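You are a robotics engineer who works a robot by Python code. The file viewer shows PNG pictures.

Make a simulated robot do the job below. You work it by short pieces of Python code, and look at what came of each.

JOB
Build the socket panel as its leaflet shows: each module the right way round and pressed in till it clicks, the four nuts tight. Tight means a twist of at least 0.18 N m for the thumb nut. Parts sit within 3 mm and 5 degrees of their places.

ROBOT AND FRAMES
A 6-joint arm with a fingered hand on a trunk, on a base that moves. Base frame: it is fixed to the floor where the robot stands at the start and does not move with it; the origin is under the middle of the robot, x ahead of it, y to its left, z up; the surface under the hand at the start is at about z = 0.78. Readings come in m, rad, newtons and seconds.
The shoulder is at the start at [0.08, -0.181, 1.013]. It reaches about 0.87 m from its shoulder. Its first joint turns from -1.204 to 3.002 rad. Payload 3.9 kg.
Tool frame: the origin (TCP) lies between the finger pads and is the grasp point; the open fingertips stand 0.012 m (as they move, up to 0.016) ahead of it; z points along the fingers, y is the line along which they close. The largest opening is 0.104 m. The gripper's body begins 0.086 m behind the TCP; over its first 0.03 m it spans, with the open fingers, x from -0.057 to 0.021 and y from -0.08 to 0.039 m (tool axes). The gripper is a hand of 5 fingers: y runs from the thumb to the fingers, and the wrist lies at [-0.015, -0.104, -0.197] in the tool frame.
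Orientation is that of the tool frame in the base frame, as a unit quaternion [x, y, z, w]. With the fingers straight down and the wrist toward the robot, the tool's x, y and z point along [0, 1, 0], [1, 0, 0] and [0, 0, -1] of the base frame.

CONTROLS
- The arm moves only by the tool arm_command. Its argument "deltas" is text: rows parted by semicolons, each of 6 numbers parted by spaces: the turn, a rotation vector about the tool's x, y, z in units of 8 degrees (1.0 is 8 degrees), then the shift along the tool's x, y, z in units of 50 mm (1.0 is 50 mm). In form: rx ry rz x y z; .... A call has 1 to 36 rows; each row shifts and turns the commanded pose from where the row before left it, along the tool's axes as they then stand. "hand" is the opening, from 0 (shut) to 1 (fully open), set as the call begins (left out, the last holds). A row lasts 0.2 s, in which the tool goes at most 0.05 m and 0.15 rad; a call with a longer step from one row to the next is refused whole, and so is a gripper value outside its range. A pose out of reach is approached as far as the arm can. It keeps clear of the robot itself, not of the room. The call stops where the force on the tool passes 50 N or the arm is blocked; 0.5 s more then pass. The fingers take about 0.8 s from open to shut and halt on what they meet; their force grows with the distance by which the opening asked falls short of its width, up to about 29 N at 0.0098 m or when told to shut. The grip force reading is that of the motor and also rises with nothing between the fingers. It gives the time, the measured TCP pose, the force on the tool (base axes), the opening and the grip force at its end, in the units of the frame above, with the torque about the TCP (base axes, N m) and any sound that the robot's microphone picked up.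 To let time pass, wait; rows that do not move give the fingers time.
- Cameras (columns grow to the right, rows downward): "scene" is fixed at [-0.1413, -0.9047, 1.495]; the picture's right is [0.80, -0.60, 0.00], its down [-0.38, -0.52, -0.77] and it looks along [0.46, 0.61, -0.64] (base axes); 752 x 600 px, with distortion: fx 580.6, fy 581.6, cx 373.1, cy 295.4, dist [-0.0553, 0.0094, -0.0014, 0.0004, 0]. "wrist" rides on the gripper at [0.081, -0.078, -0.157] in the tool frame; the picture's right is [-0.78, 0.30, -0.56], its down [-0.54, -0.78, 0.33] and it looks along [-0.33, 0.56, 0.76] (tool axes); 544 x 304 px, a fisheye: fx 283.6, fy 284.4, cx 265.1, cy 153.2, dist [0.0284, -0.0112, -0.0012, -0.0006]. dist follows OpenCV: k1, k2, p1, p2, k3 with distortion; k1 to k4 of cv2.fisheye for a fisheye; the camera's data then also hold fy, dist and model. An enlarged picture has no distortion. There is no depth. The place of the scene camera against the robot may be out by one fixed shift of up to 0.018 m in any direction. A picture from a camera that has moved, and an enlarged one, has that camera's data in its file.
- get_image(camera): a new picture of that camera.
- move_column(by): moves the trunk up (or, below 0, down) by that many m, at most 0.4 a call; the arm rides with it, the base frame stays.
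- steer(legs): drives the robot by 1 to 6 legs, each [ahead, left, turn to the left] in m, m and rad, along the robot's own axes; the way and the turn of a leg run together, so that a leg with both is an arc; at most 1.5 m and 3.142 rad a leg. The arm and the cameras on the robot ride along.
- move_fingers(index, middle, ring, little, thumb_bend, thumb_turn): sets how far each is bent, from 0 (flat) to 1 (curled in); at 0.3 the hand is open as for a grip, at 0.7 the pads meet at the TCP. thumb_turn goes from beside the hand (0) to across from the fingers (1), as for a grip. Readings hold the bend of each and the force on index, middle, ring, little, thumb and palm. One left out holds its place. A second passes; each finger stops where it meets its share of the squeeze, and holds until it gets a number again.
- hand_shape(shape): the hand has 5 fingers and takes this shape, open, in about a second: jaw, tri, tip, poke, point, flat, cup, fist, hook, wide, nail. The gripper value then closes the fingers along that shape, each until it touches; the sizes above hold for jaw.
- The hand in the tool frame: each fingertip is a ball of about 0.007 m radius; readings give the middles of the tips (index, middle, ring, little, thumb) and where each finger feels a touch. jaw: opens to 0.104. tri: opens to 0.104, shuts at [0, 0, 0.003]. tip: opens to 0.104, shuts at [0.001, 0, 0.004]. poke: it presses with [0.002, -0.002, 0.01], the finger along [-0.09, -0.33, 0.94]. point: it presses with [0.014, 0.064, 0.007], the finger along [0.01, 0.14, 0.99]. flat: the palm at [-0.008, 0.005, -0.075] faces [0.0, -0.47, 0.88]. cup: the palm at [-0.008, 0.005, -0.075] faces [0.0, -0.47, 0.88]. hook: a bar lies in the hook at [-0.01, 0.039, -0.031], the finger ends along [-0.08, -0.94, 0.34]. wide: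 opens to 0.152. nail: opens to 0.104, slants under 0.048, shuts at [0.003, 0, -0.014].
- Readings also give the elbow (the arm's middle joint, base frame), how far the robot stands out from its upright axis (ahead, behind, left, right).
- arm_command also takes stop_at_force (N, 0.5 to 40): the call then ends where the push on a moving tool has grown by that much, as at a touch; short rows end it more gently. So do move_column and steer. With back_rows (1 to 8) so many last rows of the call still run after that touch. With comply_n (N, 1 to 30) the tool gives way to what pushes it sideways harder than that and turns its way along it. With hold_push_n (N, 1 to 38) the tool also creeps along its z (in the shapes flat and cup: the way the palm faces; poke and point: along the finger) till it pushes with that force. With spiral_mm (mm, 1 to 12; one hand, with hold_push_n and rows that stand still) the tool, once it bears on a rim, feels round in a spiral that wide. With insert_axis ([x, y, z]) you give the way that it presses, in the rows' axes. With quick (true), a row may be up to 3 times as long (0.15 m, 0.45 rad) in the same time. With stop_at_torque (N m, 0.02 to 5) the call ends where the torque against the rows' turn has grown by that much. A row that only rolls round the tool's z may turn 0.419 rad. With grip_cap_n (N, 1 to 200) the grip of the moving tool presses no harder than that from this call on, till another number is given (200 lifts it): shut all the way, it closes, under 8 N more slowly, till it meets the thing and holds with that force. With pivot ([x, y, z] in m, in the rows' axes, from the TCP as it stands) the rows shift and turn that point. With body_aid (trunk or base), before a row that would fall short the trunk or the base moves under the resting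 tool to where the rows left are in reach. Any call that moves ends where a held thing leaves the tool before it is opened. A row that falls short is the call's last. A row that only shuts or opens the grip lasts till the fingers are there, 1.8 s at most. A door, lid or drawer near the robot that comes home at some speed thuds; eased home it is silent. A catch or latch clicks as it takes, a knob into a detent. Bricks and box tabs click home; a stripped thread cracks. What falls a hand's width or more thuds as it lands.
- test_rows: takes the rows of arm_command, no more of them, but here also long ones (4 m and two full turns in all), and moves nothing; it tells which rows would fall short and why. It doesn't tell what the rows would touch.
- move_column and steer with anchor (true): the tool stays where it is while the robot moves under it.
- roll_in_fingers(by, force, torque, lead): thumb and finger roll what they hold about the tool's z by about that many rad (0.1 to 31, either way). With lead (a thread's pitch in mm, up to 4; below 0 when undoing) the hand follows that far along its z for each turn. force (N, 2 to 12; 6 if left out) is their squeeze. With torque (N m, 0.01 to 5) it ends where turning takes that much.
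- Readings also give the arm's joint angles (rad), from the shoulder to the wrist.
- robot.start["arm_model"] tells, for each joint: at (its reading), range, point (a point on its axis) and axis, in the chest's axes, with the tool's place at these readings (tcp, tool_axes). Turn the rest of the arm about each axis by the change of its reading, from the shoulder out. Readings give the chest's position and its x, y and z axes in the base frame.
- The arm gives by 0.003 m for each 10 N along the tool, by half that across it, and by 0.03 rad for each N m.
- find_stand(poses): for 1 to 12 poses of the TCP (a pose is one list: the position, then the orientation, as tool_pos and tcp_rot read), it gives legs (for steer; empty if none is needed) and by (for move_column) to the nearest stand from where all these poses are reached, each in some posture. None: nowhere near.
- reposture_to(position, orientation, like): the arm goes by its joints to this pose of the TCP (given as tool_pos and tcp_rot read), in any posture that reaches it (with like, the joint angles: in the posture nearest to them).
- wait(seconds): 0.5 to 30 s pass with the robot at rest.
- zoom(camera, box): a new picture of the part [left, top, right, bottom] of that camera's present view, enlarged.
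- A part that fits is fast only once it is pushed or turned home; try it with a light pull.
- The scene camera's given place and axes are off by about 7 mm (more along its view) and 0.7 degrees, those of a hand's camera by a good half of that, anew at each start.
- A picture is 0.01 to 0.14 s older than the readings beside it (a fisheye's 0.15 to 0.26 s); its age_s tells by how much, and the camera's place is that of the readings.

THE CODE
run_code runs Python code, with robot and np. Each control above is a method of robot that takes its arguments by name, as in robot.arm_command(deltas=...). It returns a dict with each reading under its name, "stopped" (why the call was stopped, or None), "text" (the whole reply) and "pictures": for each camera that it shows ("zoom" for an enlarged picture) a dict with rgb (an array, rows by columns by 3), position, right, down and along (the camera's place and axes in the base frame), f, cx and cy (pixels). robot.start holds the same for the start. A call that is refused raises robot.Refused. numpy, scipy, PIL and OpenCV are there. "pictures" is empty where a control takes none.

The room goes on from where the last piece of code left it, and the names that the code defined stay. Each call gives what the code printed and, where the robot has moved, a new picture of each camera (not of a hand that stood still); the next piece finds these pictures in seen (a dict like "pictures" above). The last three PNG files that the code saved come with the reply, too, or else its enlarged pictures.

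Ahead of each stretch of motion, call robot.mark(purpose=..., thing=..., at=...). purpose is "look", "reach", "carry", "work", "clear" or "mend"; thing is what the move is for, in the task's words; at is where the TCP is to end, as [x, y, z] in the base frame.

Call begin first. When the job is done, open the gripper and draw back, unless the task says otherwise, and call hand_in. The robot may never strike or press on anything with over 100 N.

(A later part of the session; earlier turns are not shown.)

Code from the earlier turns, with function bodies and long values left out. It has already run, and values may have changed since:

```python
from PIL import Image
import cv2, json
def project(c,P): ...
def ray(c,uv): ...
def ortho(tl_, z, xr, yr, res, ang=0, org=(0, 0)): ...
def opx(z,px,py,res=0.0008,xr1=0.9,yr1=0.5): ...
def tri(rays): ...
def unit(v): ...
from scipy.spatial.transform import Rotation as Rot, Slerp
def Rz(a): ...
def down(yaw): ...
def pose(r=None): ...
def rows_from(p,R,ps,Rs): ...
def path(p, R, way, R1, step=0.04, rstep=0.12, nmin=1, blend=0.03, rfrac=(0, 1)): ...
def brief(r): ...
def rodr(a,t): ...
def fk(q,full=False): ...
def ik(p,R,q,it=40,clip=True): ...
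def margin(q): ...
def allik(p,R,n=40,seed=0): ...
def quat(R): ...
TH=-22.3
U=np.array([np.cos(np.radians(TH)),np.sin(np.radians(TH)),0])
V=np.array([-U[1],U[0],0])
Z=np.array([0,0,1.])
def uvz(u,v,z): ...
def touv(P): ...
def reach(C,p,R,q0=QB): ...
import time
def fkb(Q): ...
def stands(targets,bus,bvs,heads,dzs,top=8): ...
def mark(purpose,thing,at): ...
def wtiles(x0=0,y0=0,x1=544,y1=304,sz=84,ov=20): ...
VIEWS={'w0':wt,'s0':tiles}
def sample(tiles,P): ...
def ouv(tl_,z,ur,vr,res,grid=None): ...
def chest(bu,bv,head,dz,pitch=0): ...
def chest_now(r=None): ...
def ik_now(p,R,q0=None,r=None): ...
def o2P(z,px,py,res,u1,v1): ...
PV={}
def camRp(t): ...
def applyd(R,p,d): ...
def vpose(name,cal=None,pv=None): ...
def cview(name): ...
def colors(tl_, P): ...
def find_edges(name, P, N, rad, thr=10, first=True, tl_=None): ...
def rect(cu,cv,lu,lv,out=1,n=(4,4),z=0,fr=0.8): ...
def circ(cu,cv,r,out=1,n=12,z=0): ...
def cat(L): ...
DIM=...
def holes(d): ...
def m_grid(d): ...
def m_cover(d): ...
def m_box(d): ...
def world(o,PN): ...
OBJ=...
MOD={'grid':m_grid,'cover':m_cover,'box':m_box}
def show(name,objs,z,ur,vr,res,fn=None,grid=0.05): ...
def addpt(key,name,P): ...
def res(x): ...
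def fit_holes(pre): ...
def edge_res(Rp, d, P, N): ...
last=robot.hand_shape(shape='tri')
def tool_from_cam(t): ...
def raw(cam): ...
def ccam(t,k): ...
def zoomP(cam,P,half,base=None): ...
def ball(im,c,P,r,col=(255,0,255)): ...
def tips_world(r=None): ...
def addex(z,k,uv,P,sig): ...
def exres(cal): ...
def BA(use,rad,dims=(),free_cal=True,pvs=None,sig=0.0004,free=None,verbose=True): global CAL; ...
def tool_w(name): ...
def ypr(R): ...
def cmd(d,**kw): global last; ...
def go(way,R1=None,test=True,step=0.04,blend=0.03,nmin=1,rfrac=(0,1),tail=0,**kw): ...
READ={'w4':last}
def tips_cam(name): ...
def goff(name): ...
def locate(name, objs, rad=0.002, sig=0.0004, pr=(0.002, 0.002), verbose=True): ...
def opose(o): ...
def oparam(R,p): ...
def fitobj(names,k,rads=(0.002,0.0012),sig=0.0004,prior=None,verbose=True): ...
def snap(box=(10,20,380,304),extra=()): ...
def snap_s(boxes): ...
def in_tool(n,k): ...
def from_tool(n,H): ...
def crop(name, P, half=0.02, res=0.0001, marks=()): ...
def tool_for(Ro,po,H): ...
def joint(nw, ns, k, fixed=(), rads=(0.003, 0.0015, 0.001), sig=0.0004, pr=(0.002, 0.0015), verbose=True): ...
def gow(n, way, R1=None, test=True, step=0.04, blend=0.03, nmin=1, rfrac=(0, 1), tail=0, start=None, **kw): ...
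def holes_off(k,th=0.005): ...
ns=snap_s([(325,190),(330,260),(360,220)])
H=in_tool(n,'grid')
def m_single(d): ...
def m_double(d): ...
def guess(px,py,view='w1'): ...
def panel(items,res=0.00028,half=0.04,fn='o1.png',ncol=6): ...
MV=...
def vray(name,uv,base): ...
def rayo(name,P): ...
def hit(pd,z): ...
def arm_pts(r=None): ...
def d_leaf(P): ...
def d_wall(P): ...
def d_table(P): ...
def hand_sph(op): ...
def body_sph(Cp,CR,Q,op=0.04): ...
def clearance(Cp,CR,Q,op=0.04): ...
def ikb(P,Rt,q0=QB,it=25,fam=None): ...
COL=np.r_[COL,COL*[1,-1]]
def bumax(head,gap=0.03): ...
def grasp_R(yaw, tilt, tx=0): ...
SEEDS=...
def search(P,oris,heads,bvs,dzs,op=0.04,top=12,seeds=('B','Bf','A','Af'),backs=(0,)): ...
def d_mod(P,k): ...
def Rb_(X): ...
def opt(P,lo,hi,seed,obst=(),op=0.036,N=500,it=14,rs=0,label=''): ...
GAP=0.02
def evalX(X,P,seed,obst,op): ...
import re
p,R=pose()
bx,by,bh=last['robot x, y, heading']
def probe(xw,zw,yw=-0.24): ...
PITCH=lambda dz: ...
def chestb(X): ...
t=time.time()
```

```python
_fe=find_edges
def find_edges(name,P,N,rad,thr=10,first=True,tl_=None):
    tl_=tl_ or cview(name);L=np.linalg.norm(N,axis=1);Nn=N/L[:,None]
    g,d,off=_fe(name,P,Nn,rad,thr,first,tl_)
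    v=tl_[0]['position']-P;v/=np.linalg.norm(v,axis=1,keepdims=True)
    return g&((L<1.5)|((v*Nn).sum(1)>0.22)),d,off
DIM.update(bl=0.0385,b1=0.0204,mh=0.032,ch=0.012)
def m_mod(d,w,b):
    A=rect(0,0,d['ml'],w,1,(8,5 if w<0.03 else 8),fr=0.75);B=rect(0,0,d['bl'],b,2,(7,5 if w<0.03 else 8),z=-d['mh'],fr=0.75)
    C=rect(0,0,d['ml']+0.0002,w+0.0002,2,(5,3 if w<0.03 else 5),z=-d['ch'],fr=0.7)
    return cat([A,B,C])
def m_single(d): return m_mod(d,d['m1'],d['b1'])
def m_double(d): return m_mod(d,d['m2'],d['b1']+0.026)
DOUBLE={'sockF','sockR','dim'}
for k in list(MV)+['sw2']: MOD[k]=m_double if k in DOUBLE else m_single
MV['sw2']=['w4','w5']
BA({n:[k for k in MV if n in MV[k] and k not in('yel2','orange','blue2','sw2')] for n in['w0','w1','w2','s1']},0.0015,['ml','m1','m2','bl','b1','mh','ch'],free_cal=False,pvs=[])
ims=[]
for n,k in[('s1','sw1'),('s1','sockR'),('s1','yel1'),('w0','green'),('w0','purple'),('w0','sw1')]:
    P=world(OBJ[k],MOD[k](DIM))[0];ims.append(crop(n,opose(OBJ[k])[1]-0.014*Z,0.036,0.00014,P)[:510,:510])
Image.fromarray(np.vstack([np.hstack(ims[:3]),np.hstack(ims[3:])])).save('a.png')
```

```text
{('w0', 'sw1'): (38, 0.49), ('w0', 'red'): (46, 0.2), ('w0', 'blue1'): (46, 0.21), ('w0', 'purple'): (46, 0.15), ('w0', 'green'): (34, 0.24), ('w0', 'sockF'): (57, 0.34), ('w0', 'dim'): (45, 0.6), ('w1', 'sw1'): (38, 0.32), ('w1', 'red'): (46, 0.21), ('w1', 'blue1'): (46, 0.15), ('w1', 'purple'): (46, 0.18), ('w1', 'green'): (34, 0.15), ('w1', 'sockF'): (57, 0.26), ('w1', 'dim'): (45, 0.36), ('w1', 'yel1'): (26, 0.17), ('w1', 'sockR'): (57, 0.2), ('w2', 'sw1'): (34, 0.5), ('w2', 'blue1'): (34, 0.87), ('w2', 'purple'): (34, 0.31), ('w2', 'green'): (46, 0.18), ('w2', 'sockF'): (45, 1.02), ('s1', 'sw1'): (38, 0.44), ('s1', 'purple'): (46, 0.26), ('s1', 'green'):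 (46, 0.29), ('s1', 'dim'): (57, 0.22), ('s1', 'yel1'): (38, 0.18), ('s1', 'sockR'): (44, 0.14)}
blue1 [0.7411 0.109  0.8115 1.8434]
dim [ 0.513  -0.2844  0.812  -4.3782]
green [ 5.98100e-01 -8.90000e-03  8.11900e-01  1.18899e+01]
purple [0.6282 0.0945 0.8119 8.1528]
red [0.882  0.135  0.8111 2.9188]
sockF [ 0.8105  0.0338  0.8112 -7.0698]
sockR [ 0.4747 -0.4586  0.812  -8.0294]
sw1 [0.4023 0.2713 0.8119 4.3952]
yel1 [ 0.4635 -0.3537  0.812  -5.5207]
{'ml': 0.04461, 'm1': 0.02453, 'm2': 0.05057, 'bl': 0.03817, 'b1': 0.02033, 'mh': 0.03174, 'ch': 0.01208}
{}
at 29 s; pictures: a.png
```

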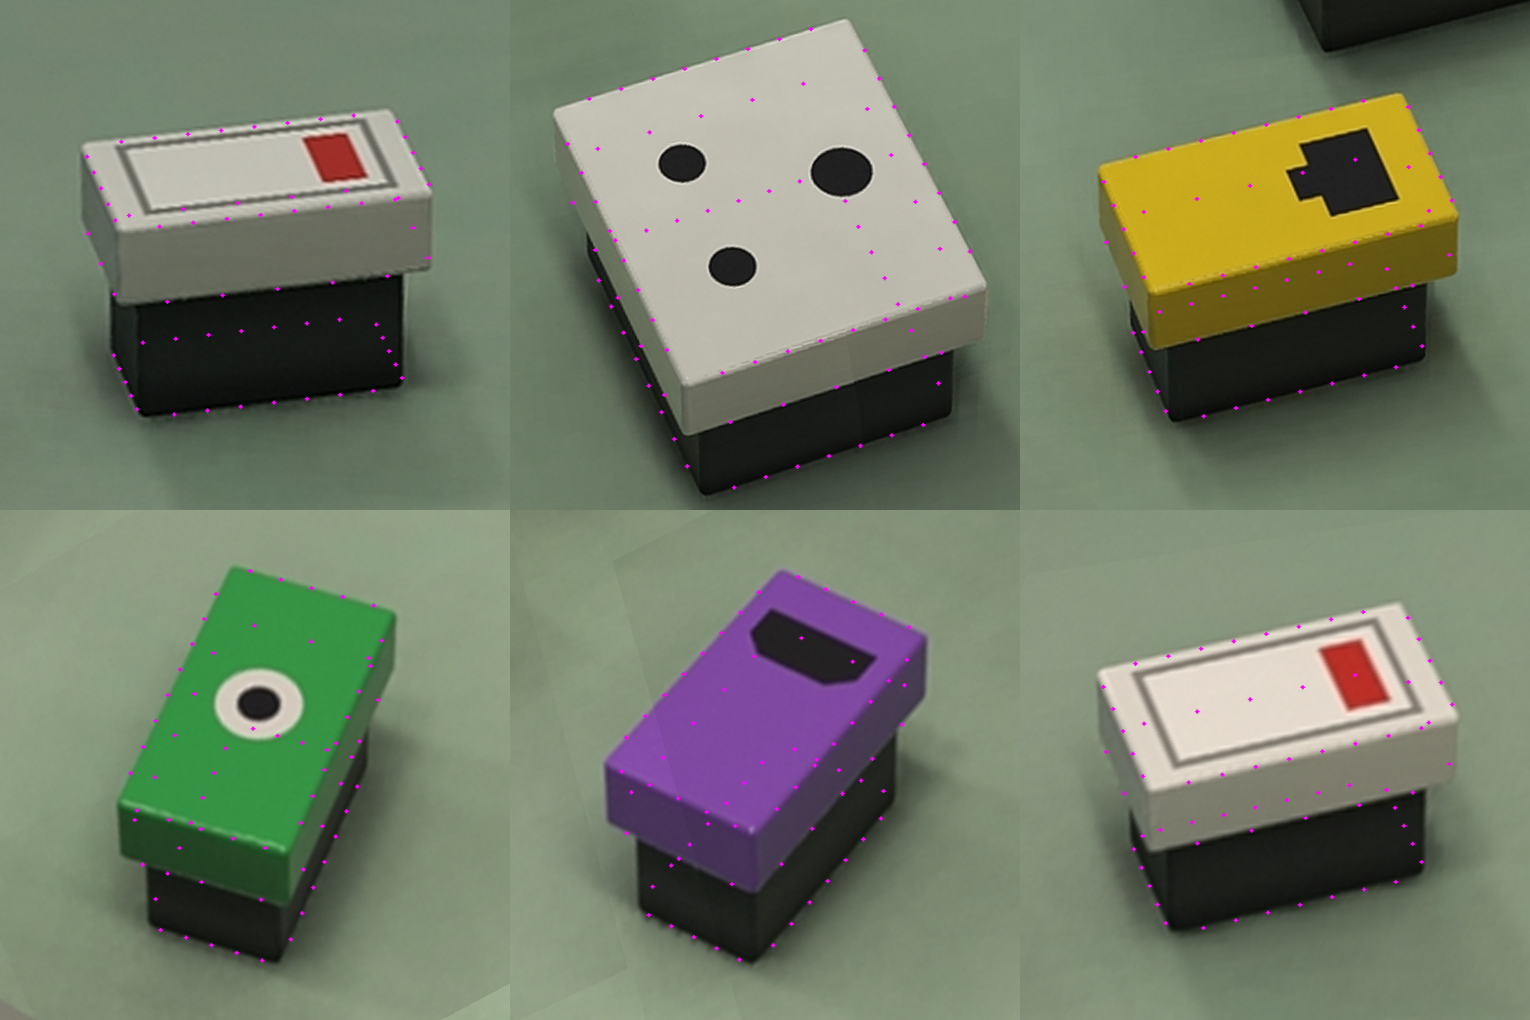

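```python
def mod_grasp(k,dz=0.0):
    Ro,po=opose(OBJ[k]);return po+dz*Z,down(TH+OBJ[k][3])
pgr,Rgr=mod_grasp('sw1')
p0,R0_=tool_w(n)
mark('clear','module grid plate',p0+0.04*Z)
cmd(rows_from(p0,R0_,[p0+0.001*Z,p0+0.006*Z,p0+0.02*Z],[R0_]*3),hand=0.55,grip_cap_n=29)
mark('reach','first switch module',pgr)
p1=p0+0.02*Z
gow(n,[p1+0.05*Z+0.02*V,pgr+0.07*Z-0.03*V,pgr+0.03*Z],Rgr,start=(p1,R0_),rfrac=(0.1,0.9))
print(last['fingertips'])
def snapP(P,r=0.06):
    # tiles round a world point
    b=raw('wrist');c=ccam(b,'w');uv=project(c,[P+r*(a*U+b_*V) for a in(-1,1) for b_ in(-1,1)]+[P-0.035*Z])
    x0,y0=np.maximum(uv.min(0),0);x1,y1=np.minimum(uv.max(0),[544,304]);x0=min(x0,544-84);y0=min(y0,304-84)
    return snap((x0,y0,max(x1,x0+84),max(y1,y0+84)))
def see_mod(n,k,zs=0.0007,fn='a.png'):
    o=OBJ[k].copy();fitobj(n,k,(0.003,0.0015,0.001),prior=(np.r_[o[:2],0.8118,o[3]],np.array([.01,.01,zs/3,10])))
    print('  moved',((OBJ[k]-o)*[1000,1000,1000,1]).round(1))
    Image.fromarray(crop(n,opose(OBJ[k])[1]-0.005*Z,0.05,0.00014,world(OBJ[k],MOD[k](DIM))[0])).save(fn)
n=snapP(pgr,0.04);see_mod(n,'sw1');p,R=tool_w(n);print(touv(p-mod_grasp('sw1')[0])*1000,ypr(R)-TH*np.array([1,0,0]))
```

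```text
t 30.0 stop None pos [ 0.421  -0.199   0.8315] yaw/pitch/roll [-27.2    5.41  -5.45] F [1.0, -0.3, -0.6] T [0.01, 0.01, 0.0] w 0.0558 ff [0.1, 0.0, 0.0, 0.0, 0.1, 0.1] {}
would fall short: row 8, 9, 10, 11, 12, 13, 14, 15, 16, 17, 18, 19 (row 8: joint 3 at its end (1 is at the shoulder); short by 0.017 m and 0.017 rad; the last pose is in reach with the trunk moved by -0.4 m; with body_aid the robot looks for a place from which the rows are in reach)
fingertips at the last pose, as now bent (base frame): [[0.822, 0.075, 0.458], [0.81, 0.064, 0.461], [0.773, 0.088, 0.525], [0.765, 0.081, 0.534], [0.764, 0.121, 0.46]]
Traceback (most recent call last):
  File "code47", line 10, in <module>
    gow(n,[p1+0.05*Z+0.02*V,pgr+0.07*Z-0.03*V,pgr+0.03*Z],Rgr,start=(p1,R0_),rfrac=(0.1,0.9))
    ~~~^^^^^^^^^^^^^^^^^^^^^^^^^^^^^^^^^^^^^^^^^^^^^^^^^^^^^^^^^^^^^^^^^^^^^^^^^^^^^^^^^^^^^^
  File "code32", line 10, in gow
    if not tx.startswith('every row'): print(tx);raise RuntimeError('short')
                                                 ^^^^^^^^^^^^^^^^^^^^^^^^^^^
RuntimeError: short
at 30 s; pictures: scene, wrist
```

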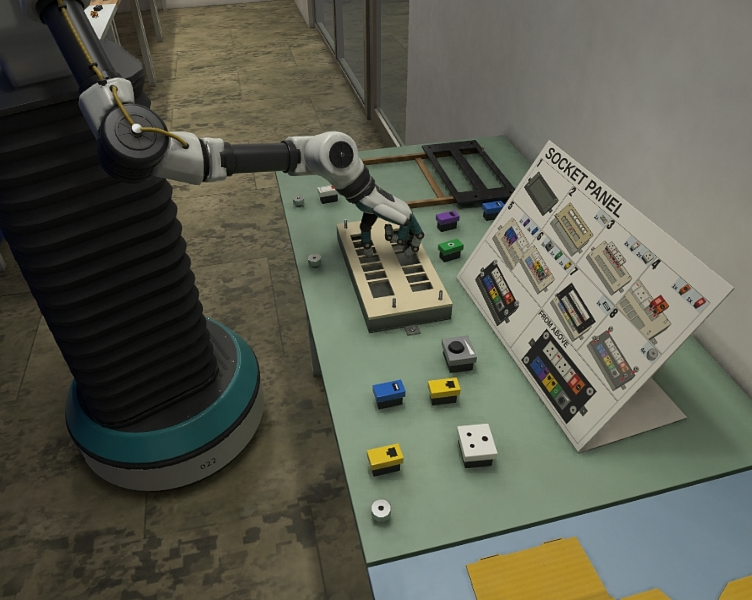

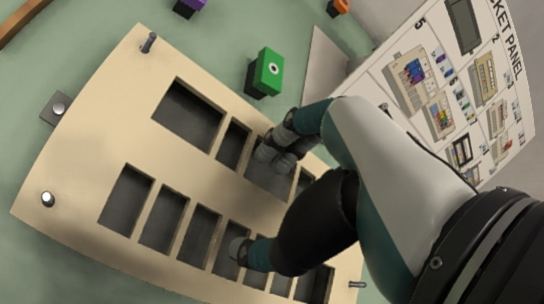

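```python
def here():
    # best estimate of the present tool pose: the latest wrist view if it was taken at this reading
    ws=[k for k in READ if READ[k] is last]
    p2,R2=pose()
    if ws:
        p,R=tool_w(ws[-1]);assert np.linalg.norm(p-p2)<0.008 and np.linalg.norm(Rot.from_matrix(R@R2.T).as_rotvec())<0.03,'view and reading disagree'
        return p,R
    return p2,R2
def plan_rows(way,R1=None,step=0.04,blend=0.03,nmin=1,rfrac=(0,1),tail=0,pre=()):
    p,R=here();R1=R if R1 is None else R1
    way=[way] if np.ndim(way)==1 else way
    ps0=[p+d for d in pre];s=ps0[-1] if pre else p
    ps,Rs=path(s,R,way,R1,step=step,blend=blend,nmin=nmin,rfrac=rfrac)
    ps=ps0+ps+[ps[-1]]*tail;Rs=[R]*len(ps0)+Rs+[Rs[-1]]*tail
    return rows_from(p,R,ps,Rs),ps,Rs
def go(way,R1=None,step=0.04,blend=0.03,nmin=1,rfrac=(0,1),tail=0,pre=(),**kw):
    d,ps,Rs=plan_rows(way,R1,step,blend,nmin,rfrac,tail,pre)
    tx=robot.test_rows(deltas=d)['text']
    if not tx.startswith('every row'): print(tx);raise RuntimeError('short')
    cmd(d,**kw);p2,R2=pose();print('   err uvz mm',(touv(p2-ps[-1])*1000).round(1),'ang',np.degrees(Rot.from_matrix(R2@Rs[-1].T).as_rotvec()).round(2))
    return last
del gow
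def snapP(P,r=0.06):
    b=raw('wrist');c=ccam(b,'w');uv=project(c,[P+r*(a*U+b_*V) for a in(-1,1) for b_ in(-1,1)]+[P-0.035*Z])
    x0,y0=np.maximum(uv.min(0),0);x1,y1=np.minimum(uv.max(0),[544,304]);x0=min(x0,544-84);y0=min(y0,304-84)
    return snap((x0,y0,max(x1,x0+84),max(y1,y0+84)))
def see_mod(n,k,zs=0.0007,fn='a.png'):
    o=OBJ[k].copy();fitobj(n,k,(0.003,0.0015,0.001),prior=(np.r_[o[:2],0.8118,o[3]],np.array([.01,.01,zs/3,10])))
    print('  moved',((OBJ[k]-o)*[1000,1000,1000,1]).round(1))
    Image.fromarray(crop(n,opose(OBJ[k])[1]-0.005*Z,0.05,0.00014,world(OBJ[k],MOD[k](DIM))[0])).save(fn)
    p,R=tool_w(n);print('  tool - module',(touv(p-mod_grasp(k)[0])*1000).round(1),(ypr(R)-[TH+OBJ[k][3],0,0]).round(1))
pgr,Rgr=mod_grasp('sw1');p0=here()[0]
mark('reach','first switch module',pgr)
go([p0+0.045*Z+0.02*V,pgr+0.065*Z-0.03*V,pgr+0.03*Z],Rgr,rfrac=(0.1,0.9))
print(last['fingertips'])
n=snapP(pgr,0.04);see_mod(n,'sw1')
```

```text
t 33.4 stop None pos [0.4756 0.0974 0.842 ] yaw/pitch/roll [-17.66  -0.35   0.11] F [0.4, 0.6, 0.4] T [-0.01, -0.01, -0.03] w 0.0573 ff [0.1, 0.0, 0.0, 0.0, 0.1, 0.1] {}
   err uvz mm [ 0.8 -0.7  0.1] ang [ 0.11 -0.35  0.25]
[[0.0087, 0.0354, 0.0041], [-0.0073, 0.0355, 0.0042], [-0.0251, -0.0071, -0.0546], [-0.0358, -0.009, -0.0618], [-0.0002, -0.0372, 0.0035]]
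fit sw1 [0.4049 0.2699 0.8118 4.2944] n 44 of 66 med 2.36
  moved [ 2.6 -1.3 -0.1 -0.1]
  tool - module [-0.5 -0.3 30. ] [ 0.2 -0.4  0.1]
at 33 s; pictures: scene, wrist, a.png
```

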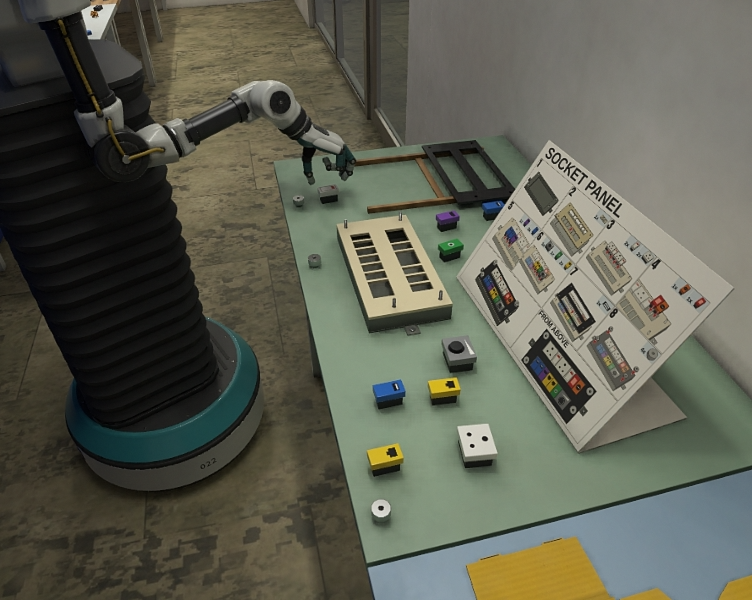

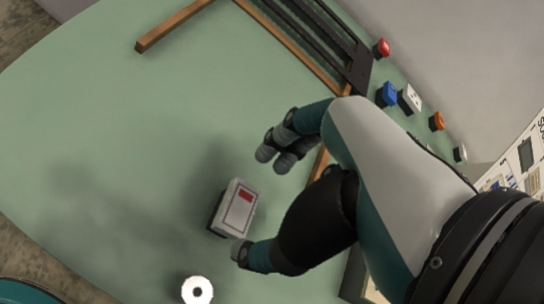

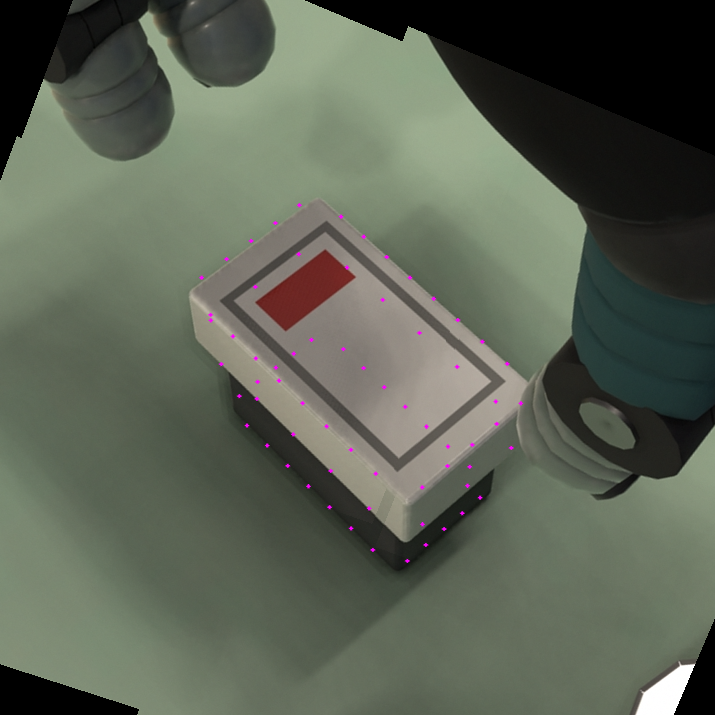

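```python
OBJ['sw1']=np.array([0.4023,0.2713,0.8119,4.3952])
PV[n]=np.zeros(6);locate(n,['sw1'],0.003,pr=(0.0015,0.004));locate(n,['sw1'],0.0012,pr=(0.0015,0.004))
k='sw1';Image.fromarray(crop(n,opose(OBJ[k])[1]-0.005*Z,0.05,0.00014,world(OBJ[k],MOD[k](DIM))[0])).save('a.png')
for v_ in READ:
    p,R=tool_w(v_);p2,R2=pose(READ[v_]);Rc,pc=camRp(VIEWS[v_][0]);print(v_,v_ in PV,'cam-tool minus reading (tool axes)',(R.T@(p-p2)*1000).round(1),'given cam in tool',(R2.T@(pc-p2)*1000).round(1),(PV.get(v_,np.zeros(6))*1000).round(1))
p,R=tool_w(n);print('  tool - module',(touv(p-mod_grasp(k)[0])*1000).round(1),(ypr(R)-[TH+OBJ[k][3],0,0]).round(1))
tw=tips_cam(n);ims=[]
VIEWS[n]+=wtiles(230,110,330,200,84,16)
for T in(tw[0],tw[1],tw[4]):
    im=crop(n,T,0.015,0.00006);cv2.circle(im,(250,250),int(0.0074/0.00006),(255,0,255),1);ims.append(im[:500,:500])
Image.fromarray(np.hstack(ims)).save('b.png')
```

```text
locate w17 44 4.1 [ 0.1  0.1 -0.1 -1.9  1.1 -2. ]
locate w17 44 2.74 [ 0.1  0.1 -0.1 -1.9  1.1 -2.1]
w4 True cam-tool minus reading (tool axes) [-0.2  0.2 -0.5] given cam in tool [  78.4  -78.5 -158.5] [ 0.3  1.4 -1.4 -1.7 -0.5 -1.6]
w5 True cam-tool minus reading (tool axes) [ 0.8  0.2 -1.9] given cam in tool [  81.2  -78.5 -157.4] [ 0.1 -0.8 -4.3  1.1 -0.4 -2.9]
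w6 False cam-tool minus reading (tool axes) [0.9 2.9 0.4] given cam in tool [  81.1  -77.3 -157.9] [0. 0. 0. 0. 0. 0.]
w7 False cam-tool minus reading (tool axes) [-0.2  1.5 -0.4] given cam in tool [  80.6  -77.9 -158.9] [0. 0. 0. 0. 0. 0.]
w8 True cam-tool minus reading (tool axes) [0.8 0.9 0.9] given cam in tool [  81.5  -77.  -157.4] [-1.5 -0.3  1.1 -0.6  1.2 -1. ]
w11 True cam-tool minus reading (tool axes) [0.6 1.3 1.3] given cam in tool [  81.3  -76.9 -156.1] [ 0.1 -2.2  1.3  0.5  0.2 -1.4]
w13 True cam-tool minus reading (tool axes) [-0.4  0.9  0. ] given cam in tool [  79.5  -77.2 -158.3] [ 0.1  0.1  1.  -0.8  0.2 -1.1]
w15 True cam-tool minus reading (tool axes) [1.  1.2 0.4] given cam in tool [  80.7  -76.6 -156.3] [-0.7 -0.2  0.  -0.5  0.4 -2.6]
w17 True cam-tool minus reading (tool axes) [ 0.5 -1.2 -0. ] given cam in tool [  79.8  -78.3 -158.1] [ 0.1  0.1 -0.1 -1.9  1.1 -2.1]
  tool - module [-0.5 -0.3 30.1] [ 0.2 -0.4  0.1]
at 33 s; pictures: a.png, b.png
```

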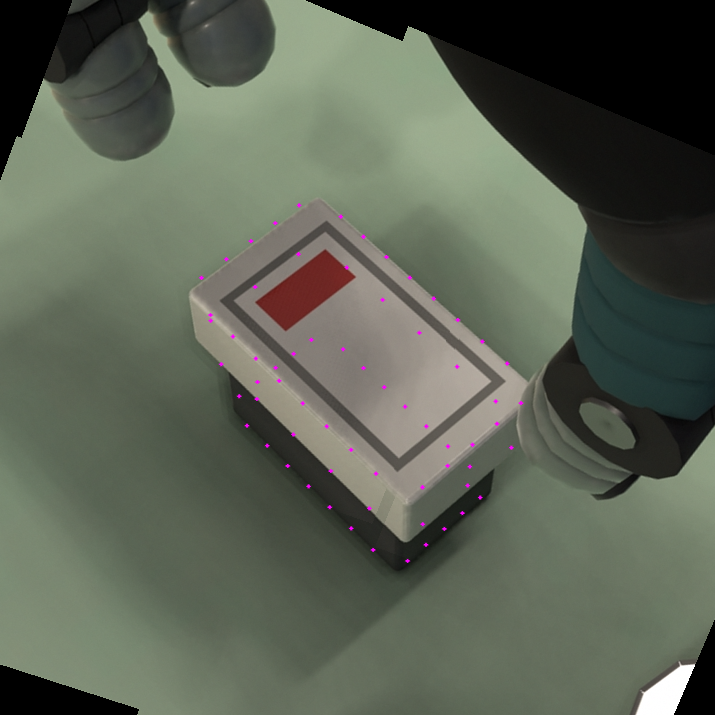

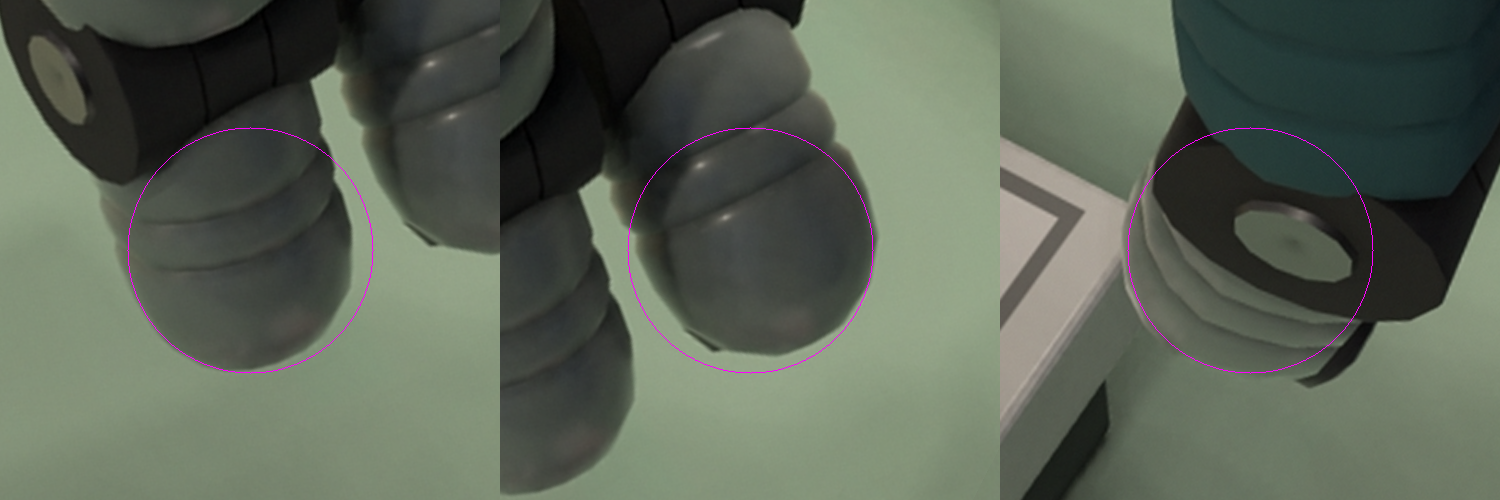

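```python
def slot(row,i,w,h=0.012):
    # pose of a module's top when its cap stands h above the grid
    Rg,pg=opose(OBJ['grid']);return Rg,pg+Rg@np.array([row*0.036,(4-i-w/2)*0.026,h])
SLOT={'sockF':(1,0,2),'sw1':(1,2,1),'sockR':(1,3,2),'sw2':(1,5,1),'red':(1,6,1),'orange':(1,7,1),'blue1':(-1,0,1),'blue2':(-1,1,1),'purple':(-1,2,1),'yel1':(-1,3,1),'yel2':(-1,4,1),'green':(-1,5,1),'dim':(-1,6,2)}
def grip(k,dz=0.0,cap=29):
    global H
    pgr,Rgr=mod_grasp(k,dz)
    go(pgr,Rgr,step=0.016,nmin=2)
    Ro,po=opose(OBJ[k]);H=(Rgr.T@Ro,Rgr.T@(po-pgr))
    cmd('0 0 0 0 0 0',hand=0.0,grip_cap_n=cap);print(last['fingertips'])
grip('sw1')
```

```text
t 34.3 stop None pos [0.4754 0.0992 0.8123] yaw/pitch/roll [-18.23   0.39   0.14] F [0.7, 1.1, 0.6] T [-0.03, 0.0, -0.01] w 0.0573 ff [0.0, 0.0, 0.0, 0.1, 0.0, 0.0] {}
   err uvz mm [-0.1  0.9  0.4] ang [ 0.14  0.39 -0.33]
t 35.9 stop None pos [0.475  0.0966 0.8108] yaw/pitch/roll [-18.23   0.39   0.14] F [0.9, 0.4, 0.2] T [-0.05, 0.01, 0.0] w 0.035 ff [14.4, 13.2, 0.0, 0.1, 27.6, 0.1] {}
  >> ['mean force: [-0.23, -0.28, 0.07]', 'touch: [[0.0085, 0.0222, 0.0033], [-0.0088, 0.0221, 0.0036], -, -, [0.0002, -0.0227, 0.0027]]']
[[0.0092, 0.0265, 0.0046], [-0.0083, 0.0258, 0.0041], [-0.0259, -0.0072, -0.0601], [-0.0364, -0.0077, -0.0664], [-0.0004, -0.0272, 0.0026]]
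at 36 s; pictures: scene, wrist
```

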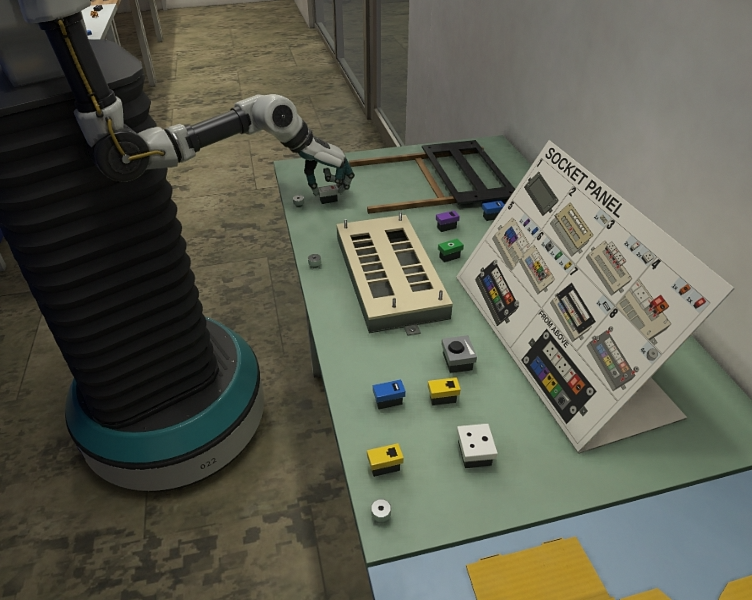

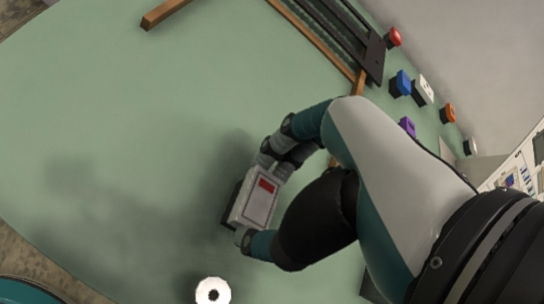

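```python
def carry(k,h=0.008,mid=(),zt=0.885,**kw):
    Rs_,ps_=slot(*SLOT[k],0.032+h);pt,Rt=tool_for(Rs_,ps_,H);p0=here()[0]
    mark('carry',NAME[k],pt-(0.02+h)*Z)
    a=p0.copy();a[2]=max(zt,p0[2]);b=pt.copy();b[2]=zt
    go(([a] if p0[2]<zt-0.01 else [])+list(mid)+[b,pt],Rt,blend=0.035,rfrac=(0.1,0.85),**kw)
NAME={'sw1':'first switch module','sw2':'second switch module','sockF':'first socket module','sockR':'second socket module','red':'red module','orange':'orange module','blue1':'first blue module','blue2':'second blue module','purple':'purple module','yel1':'first yellow module','yel2':'second yellow module','green':'green module','dim':'dimmer module'}
PLACED=[]
SB=[(325,190),(330,260),(360,220)]
def locate_s(ns,objs): locate(ns,objs,0.0012,sig=0.00016,pr=(0.0003,0.0003))
def inhand(k,fn='a.png'):
    global H,n,ns
    n=snap((60,60,380,304));ns=snap_s(SB)
    locate(n,['grid']+PLACED,0.003);locate_s(ns,['grid'])
    OBJ[k]=from_tool(n,H);x0=OBJ[k].copy()
    fitobj([n,ns],k,(0.002,0.0012,0.001),sig=0.0006,prior=(x0,np.array([.003,.003,.003,4,2,2])))
    H=in_tool(n,k);Ro,po=opose(OBJ[k]);Rs_,ps_=slot(*SLOT[k],0)
    print('  H',(H[1]*1000).round(1),'bottom - window',((po-0.032*Ro[:,2]-ps_)@Rs_*1000).round(2),'yaw,tilts',(OBJ[k][3:]-[OBJ['grid'][3],0,0]).round(1))
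    P=np.r_[world(OBJ[k],MOD[k](DIM))[0],world(OBJ['grid'],m_grid(DIM))[0]]
    Image.fromarray(np.hstack([crop(v_,po-0.02*Z,0.048,0.00013,P)[:735,:735] for v_ in(n,ns)])).save(fn)
carry('sw1');inhand('sw1')
```

```text
t 38.7 stop None pos [ 0.4637 -0.1883  0.8594] yaw/pitch/roll [-22.33  -0.13   0.22] F [0.0, 0.0, -0.2] T [-0.01, -0.03, -0.05] w 0.0344 ff [14.2, 13.7, 0.1, 0.0, 27.9, 0.1] {}
  >> ['touch: [[0.0093, 0.022, 0.0041], [-0.0087, 0.0223, 0.0037], -, -, [-0.0017, -0.0236, 0.0027]]']
   err uvz mm [-0.  -0.8  2.3] ang [ 0.22 -0.13  0.51]
locate w18 109 0.49 [-0.7 -1.8  0.1 -0.4 -1.  -1.7]
locate s19 198 0.3 [-0.1  0.2  0.2  0.1  0.   0.1]
fit sw1 [0.5016 0.0034 0.8595 0.3801 0.6322 0.2985] n 83 of 132 med 0.6
  H [-0.1 -0.2  0.6] bottom - window [ 0.95  1.26 10.35] yaw,tilts [0.9 0.6 0.3]
at 39 s; pictures: scene, wrist, a.png
```

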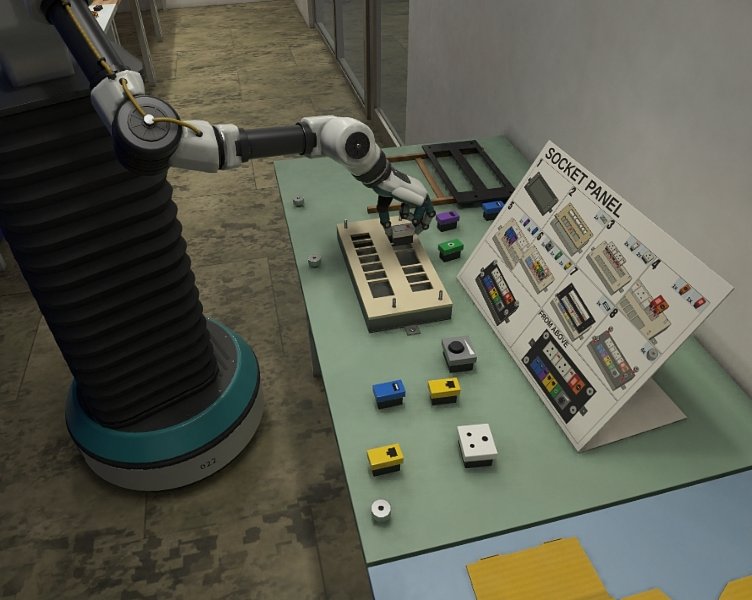

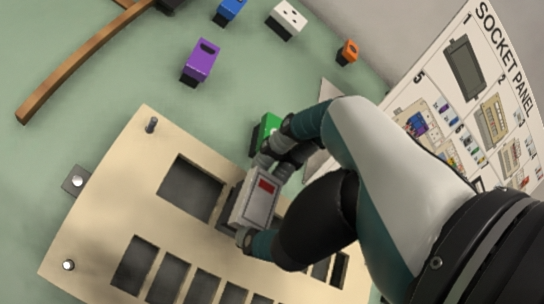

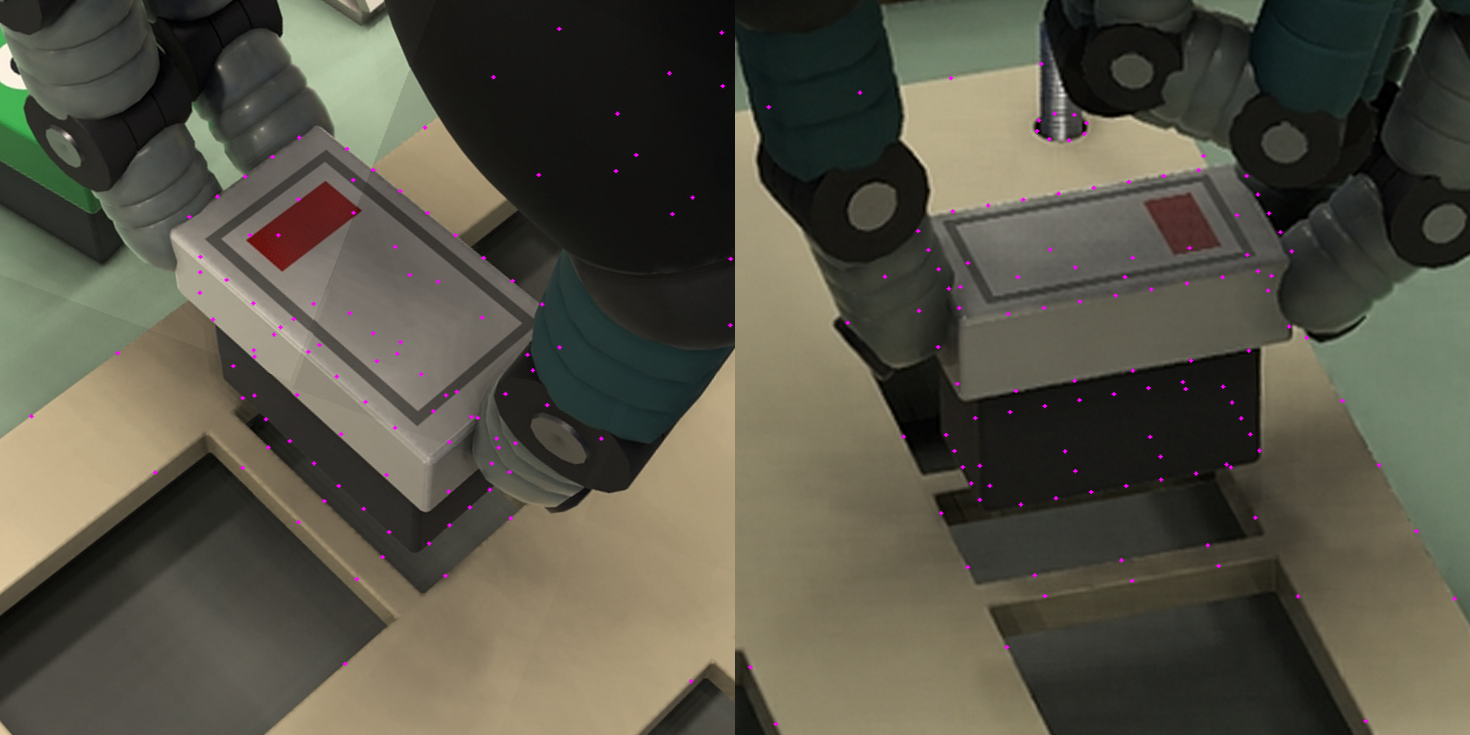

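```python
def lower(k,hs=(0.036,0.033,0.029,0.024,0.019,0.015,0.012,0.010),force=5):
    p,R=here();ps=[];Rs=[];h0=(opose(OBJ[k])[1]-slot(*SLOT[k],0)[1])[2]
    for h in hs:
        if h>h0+0.001: continue
        pt,Rt=tool_for(*slot(*SLOT[k],h),H);ps.append(pt);Rs.append(Rt)
    cmd(rows_from(p,R,ps,Rs),stop_at_force=force)
    p2,R2=pose();print('  top above grid about',round(((p2+R2@H[1])[2]-OBJ['grid'][2])*1000,1))
lower('sw1');inhand('sw1')
```

```text
t 40.8 stop stopped in row 7: the force on the tool changed by as much as was asked; the commanded pose now lies on the row's line, as far along as the tool got pos [ 0.4634 -0.1892  0.8355] yaw/pitch/roll [-23.67  -0.18  -0.7 ] F [1.2, 0.5, -0.5] T [0.04, -0.01, 0.04] w 0.0341 ff [14.6, 13.7, 0.0, 0.0, 28.1, 0.0] {}
  >> ['touch: [[0.0091, 0.0218, 0.004], [-0.0087, 0.0214, 0.0045], -, -, [-0.001, -0.0231, 0.0031]]', "stopped in row 7: the force on the tool changed by as much as was asked; the commanded pose now lies on the row's line, as far along as the tool got"]
  top above grid about 17.8
locate w20 100 0.48 [-1.4  0.9  0.4 -0.1  0.8 -0.5]
locate s21 199 0.28 [ 0.1  0.2  0.1  0.1 -0.2  0.2]
fit sw1 [ 5.0140e-01  1.9000e-03  8.3440e-01 -9.5010e-01 -4.2160e-01  1.9074e+00] n 63 of 132 med 0.87
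  H [-0.1 -0.3  0.1] bottom - window [ -0.11  -0.8  -14.68] yaw,tilts [-0.4 -0.4  1.9]
at 41 s; pictures: scene, wrist, a.png
```

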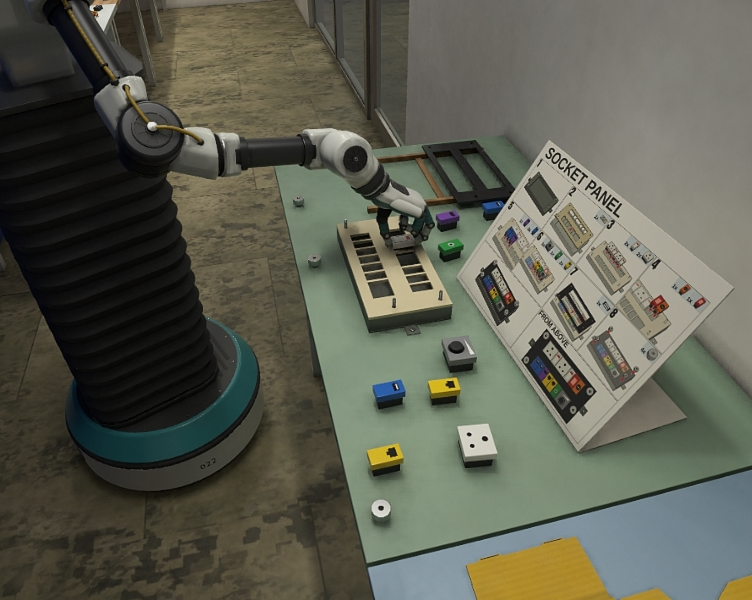

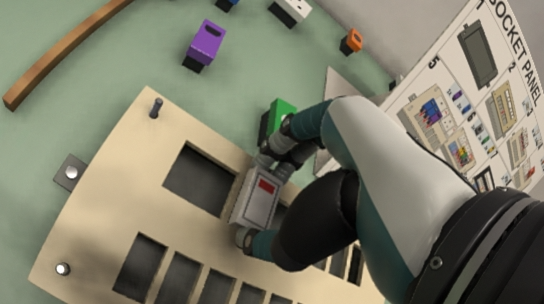

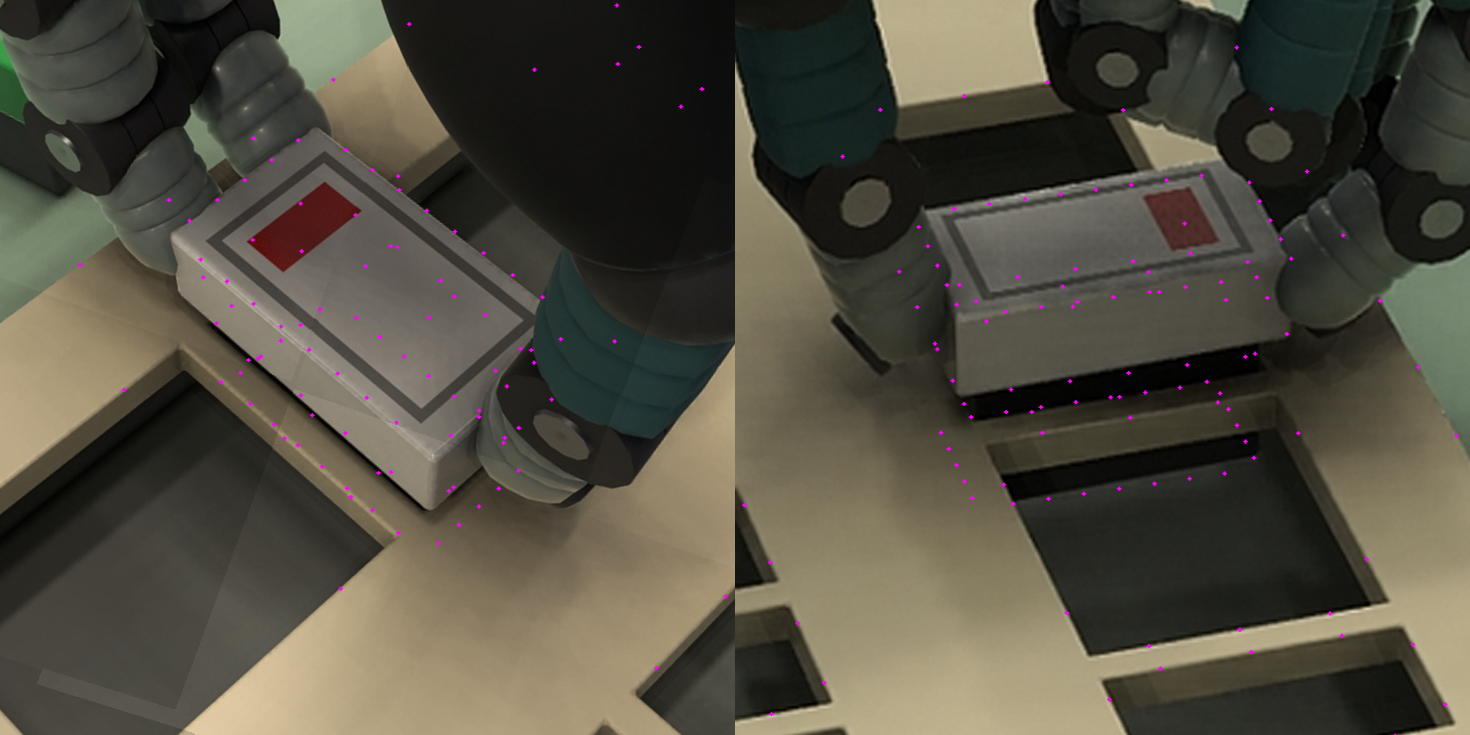

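```python
mark('work',NAME['sw1'],slot(*SLOT['sw1'])[1])
cmd('; '.join(['0 0 0 0 0 0.05']*5),stop_at_force=25)
print(last['text'])
inhand('sw1')
```

```text
t 42.0 stop None pos [ 0.4637 -0.1888  0.8301] yaw/pitch/roll [-23.42  -0.44  -1.08] F [-2.5, 0.3, 12.1] T [0.09, 0.2, 0.01] w 0.0341 ff [14.1, 13.3, 0.1, 0.1, 33.7, 0.1] {'heard': 'snap'}
  >> ['touch: [[0.0079, 0.021, 0.0042], [-0.0093, 0.0212, 0.0047], -, -, [-0.0012, -0.025, 0.004]]', 'heard: snap']
time_s: 42.0
tool_pos: [0.4637, -0.1888, 0.8301]
tcp_rot: [0.836, 0.549, -0.002, 0.01]
wrist_force: [-2.5, 0.3, 12.1]
torque: [0.09, 0.2, 0.01]
width: 0.0341
finger_force: 29.0
shape: tri
bend: [0.56, 0.56, 1.0, 1.0, 0.56, 1.0]
finger forces: [14.1, 13.3, 0.1, 0.1, 33.7, 0.1]
fingertips: [[0.0083, 0.0244, 0.0041], [-0.0085, 0.0245, 0.0036], [-0.0251, -0.0045, -0.066], [-0.0372, -0.005, -0.0701], [-0.0011, -0.028, 0.0029]]
touch: [[0.0079, 0.021, 0.0042], [-0.0093, 0.0212, 0.0047], -, -, [-0.0012, -0.025, 0.004]]
joint angles: [0.037, 0.742, 0.0, 1.288, 0.541, -0.763, 0.321]
elbow: [0.0837, -0.0204, 1.0904]
joints allow a turn about the tool's z of: [1.745, -0.873]
trunk travel left (down, up): [-0.434, 0.023]
robot x, y, heading: [0.034, 0.3837, -0.001]
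stands out: [0.484, 0.284, 0.284, 0.641]
chest position: [0.0039, 0.3826, 1.3316]
chest axes: [[1.0, 0.0033, -0.001], [-0.0033, 1.0, 0.0028], [0.001, -0.0028, 1.0]]
heard: snap
locate w22 97 0.63 [-1.3  2.4 -0.6 -0.  -0.8 -2.8]
locate s23 198 0.28 [ 0.1  0.2  0.   0.1 -0.2  0.2]
fit sw1 [ 5.0170e-01  2.1000e-03  8.3200e-01 -5.3940e-01 -2.9538e+00  3.0800e-02] n 71 of 132 med 0.8
  H [-0.3 -0.5  0.3] bottom - window [  1.23  -2.06 -17.04] yaw,tilts [ 0. -3.  0.]
at 42 s; pictures: scene, wrist, a.png
```

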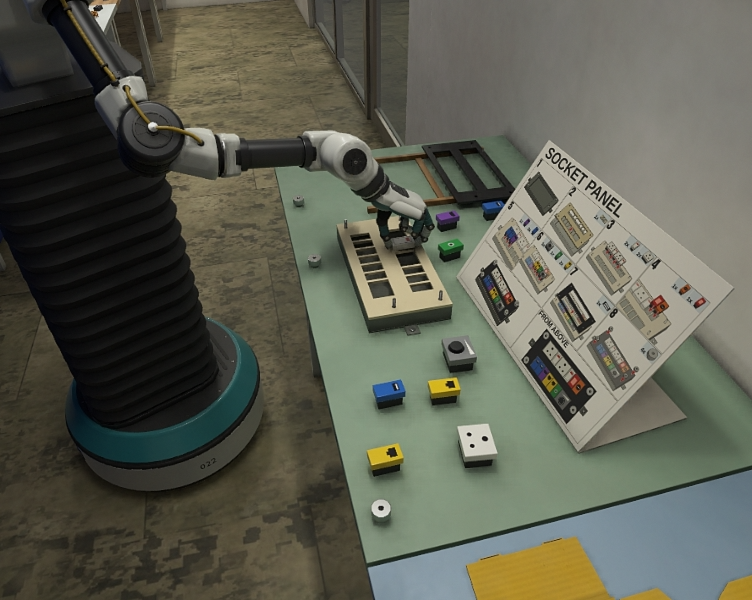

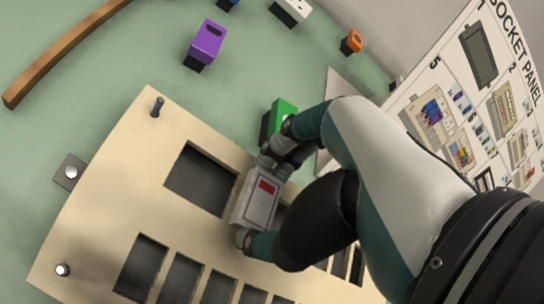

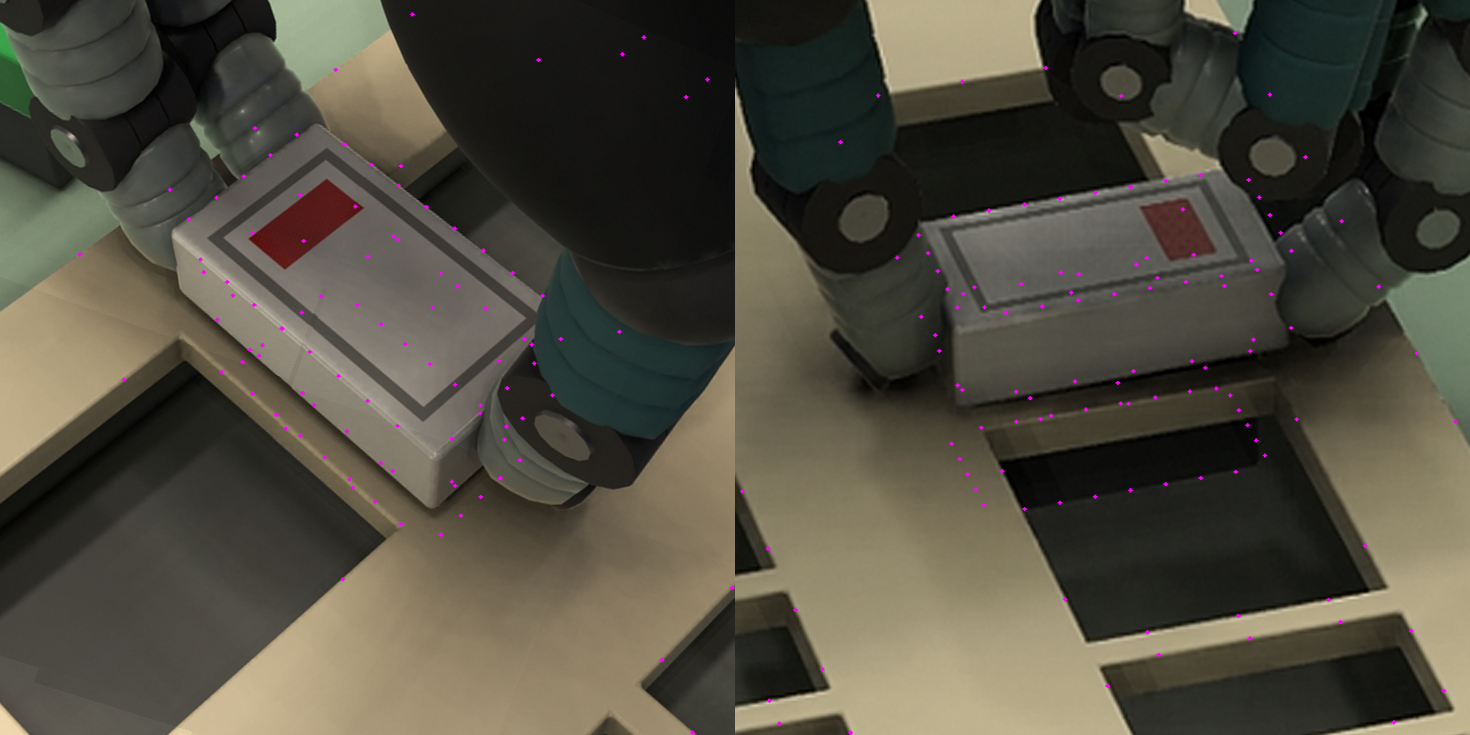

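```python
mark('clear',NAME['sw1'],slot(*SLOT['sw1'])[1]+0.02*Z)
cmd('0 0 0 0 0 -0.06; 0 0 0 0 0 -0.12; 0 0 0 0 0 -0.3',hand=0.55)
def m_top(w): return lambda d: cat([rect(0,0,d['ml'],d[w],1,(8,5 if w=='m1' else 8),fr=0.75)])
def seated(k,fn='a.png',box=(60,60,380,304)):
    global n,ns
    n=snap(box);ns=snap_s(SB)
    locate(n,['grid']+PLACED,0.003);locate_s(ns,['grid'])
    MOD[k]=m_top('m2' if k in DOUBLE else 'm1')
    x0=oparam(*slot(*SLOT[k],0.013));OBJ[k]=x0.copy()
    fitobj([n,ns],k,(0.002,0.0012,0.001),sig=0.0006,prior=(x0,np.array([.002,.002,.003,2,1,1])))
    Ro,po=opose(OBJ[k]);Rs_,ps_=slot(*SLOT[k],0)
    print('  top - window',((po-ps_)@Rs_*1000).round(2),'yaw,tilts',(OBJ[k][3:]-[OBJ['grid'][3],0,0]).round(1))
    P=world(OBJ[k],MOD[k](DIM))[0]
    Image.fromarray(np.hstack([crop(v_,po-0.005*Z,0.048,0.00013,P)[:735,:735] for v_ in(n,ns)])).save(fn)
seated('sw1')
```

```text
t 43.1 stop None pos [ 0.4638 -0.1885  0.8471] yaw/pitch/roll [-23.57  -0.25  -0.8 ] F [-0.9, 0.2, -0.8] T [0.0, 0.0, -0.02] w 0.0581 ff [0.0, 0.0, 0.0, 0.0, 0.0, 0.1] {}
locate w24 103 0.6 [-2.   0.5 -0.5 -0.2 -0.7 -0.9]
locate s25 204 0.28 [ 0.1  0.2  0.   0.1 -0.2  0.2]
fit sw1 [ 5.0180e-01  1.5000e-03  8.2910e-01 -6.8920e-01  1.7473e+00 -2.4270e-01] n 44 of 52 med 0.51
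  top - window [ 1.36 -1.04 12.02] yaw,tilts [-0.1  1.7 -0.2]
at 43 s; pictures: scene, wrist, a.png
```

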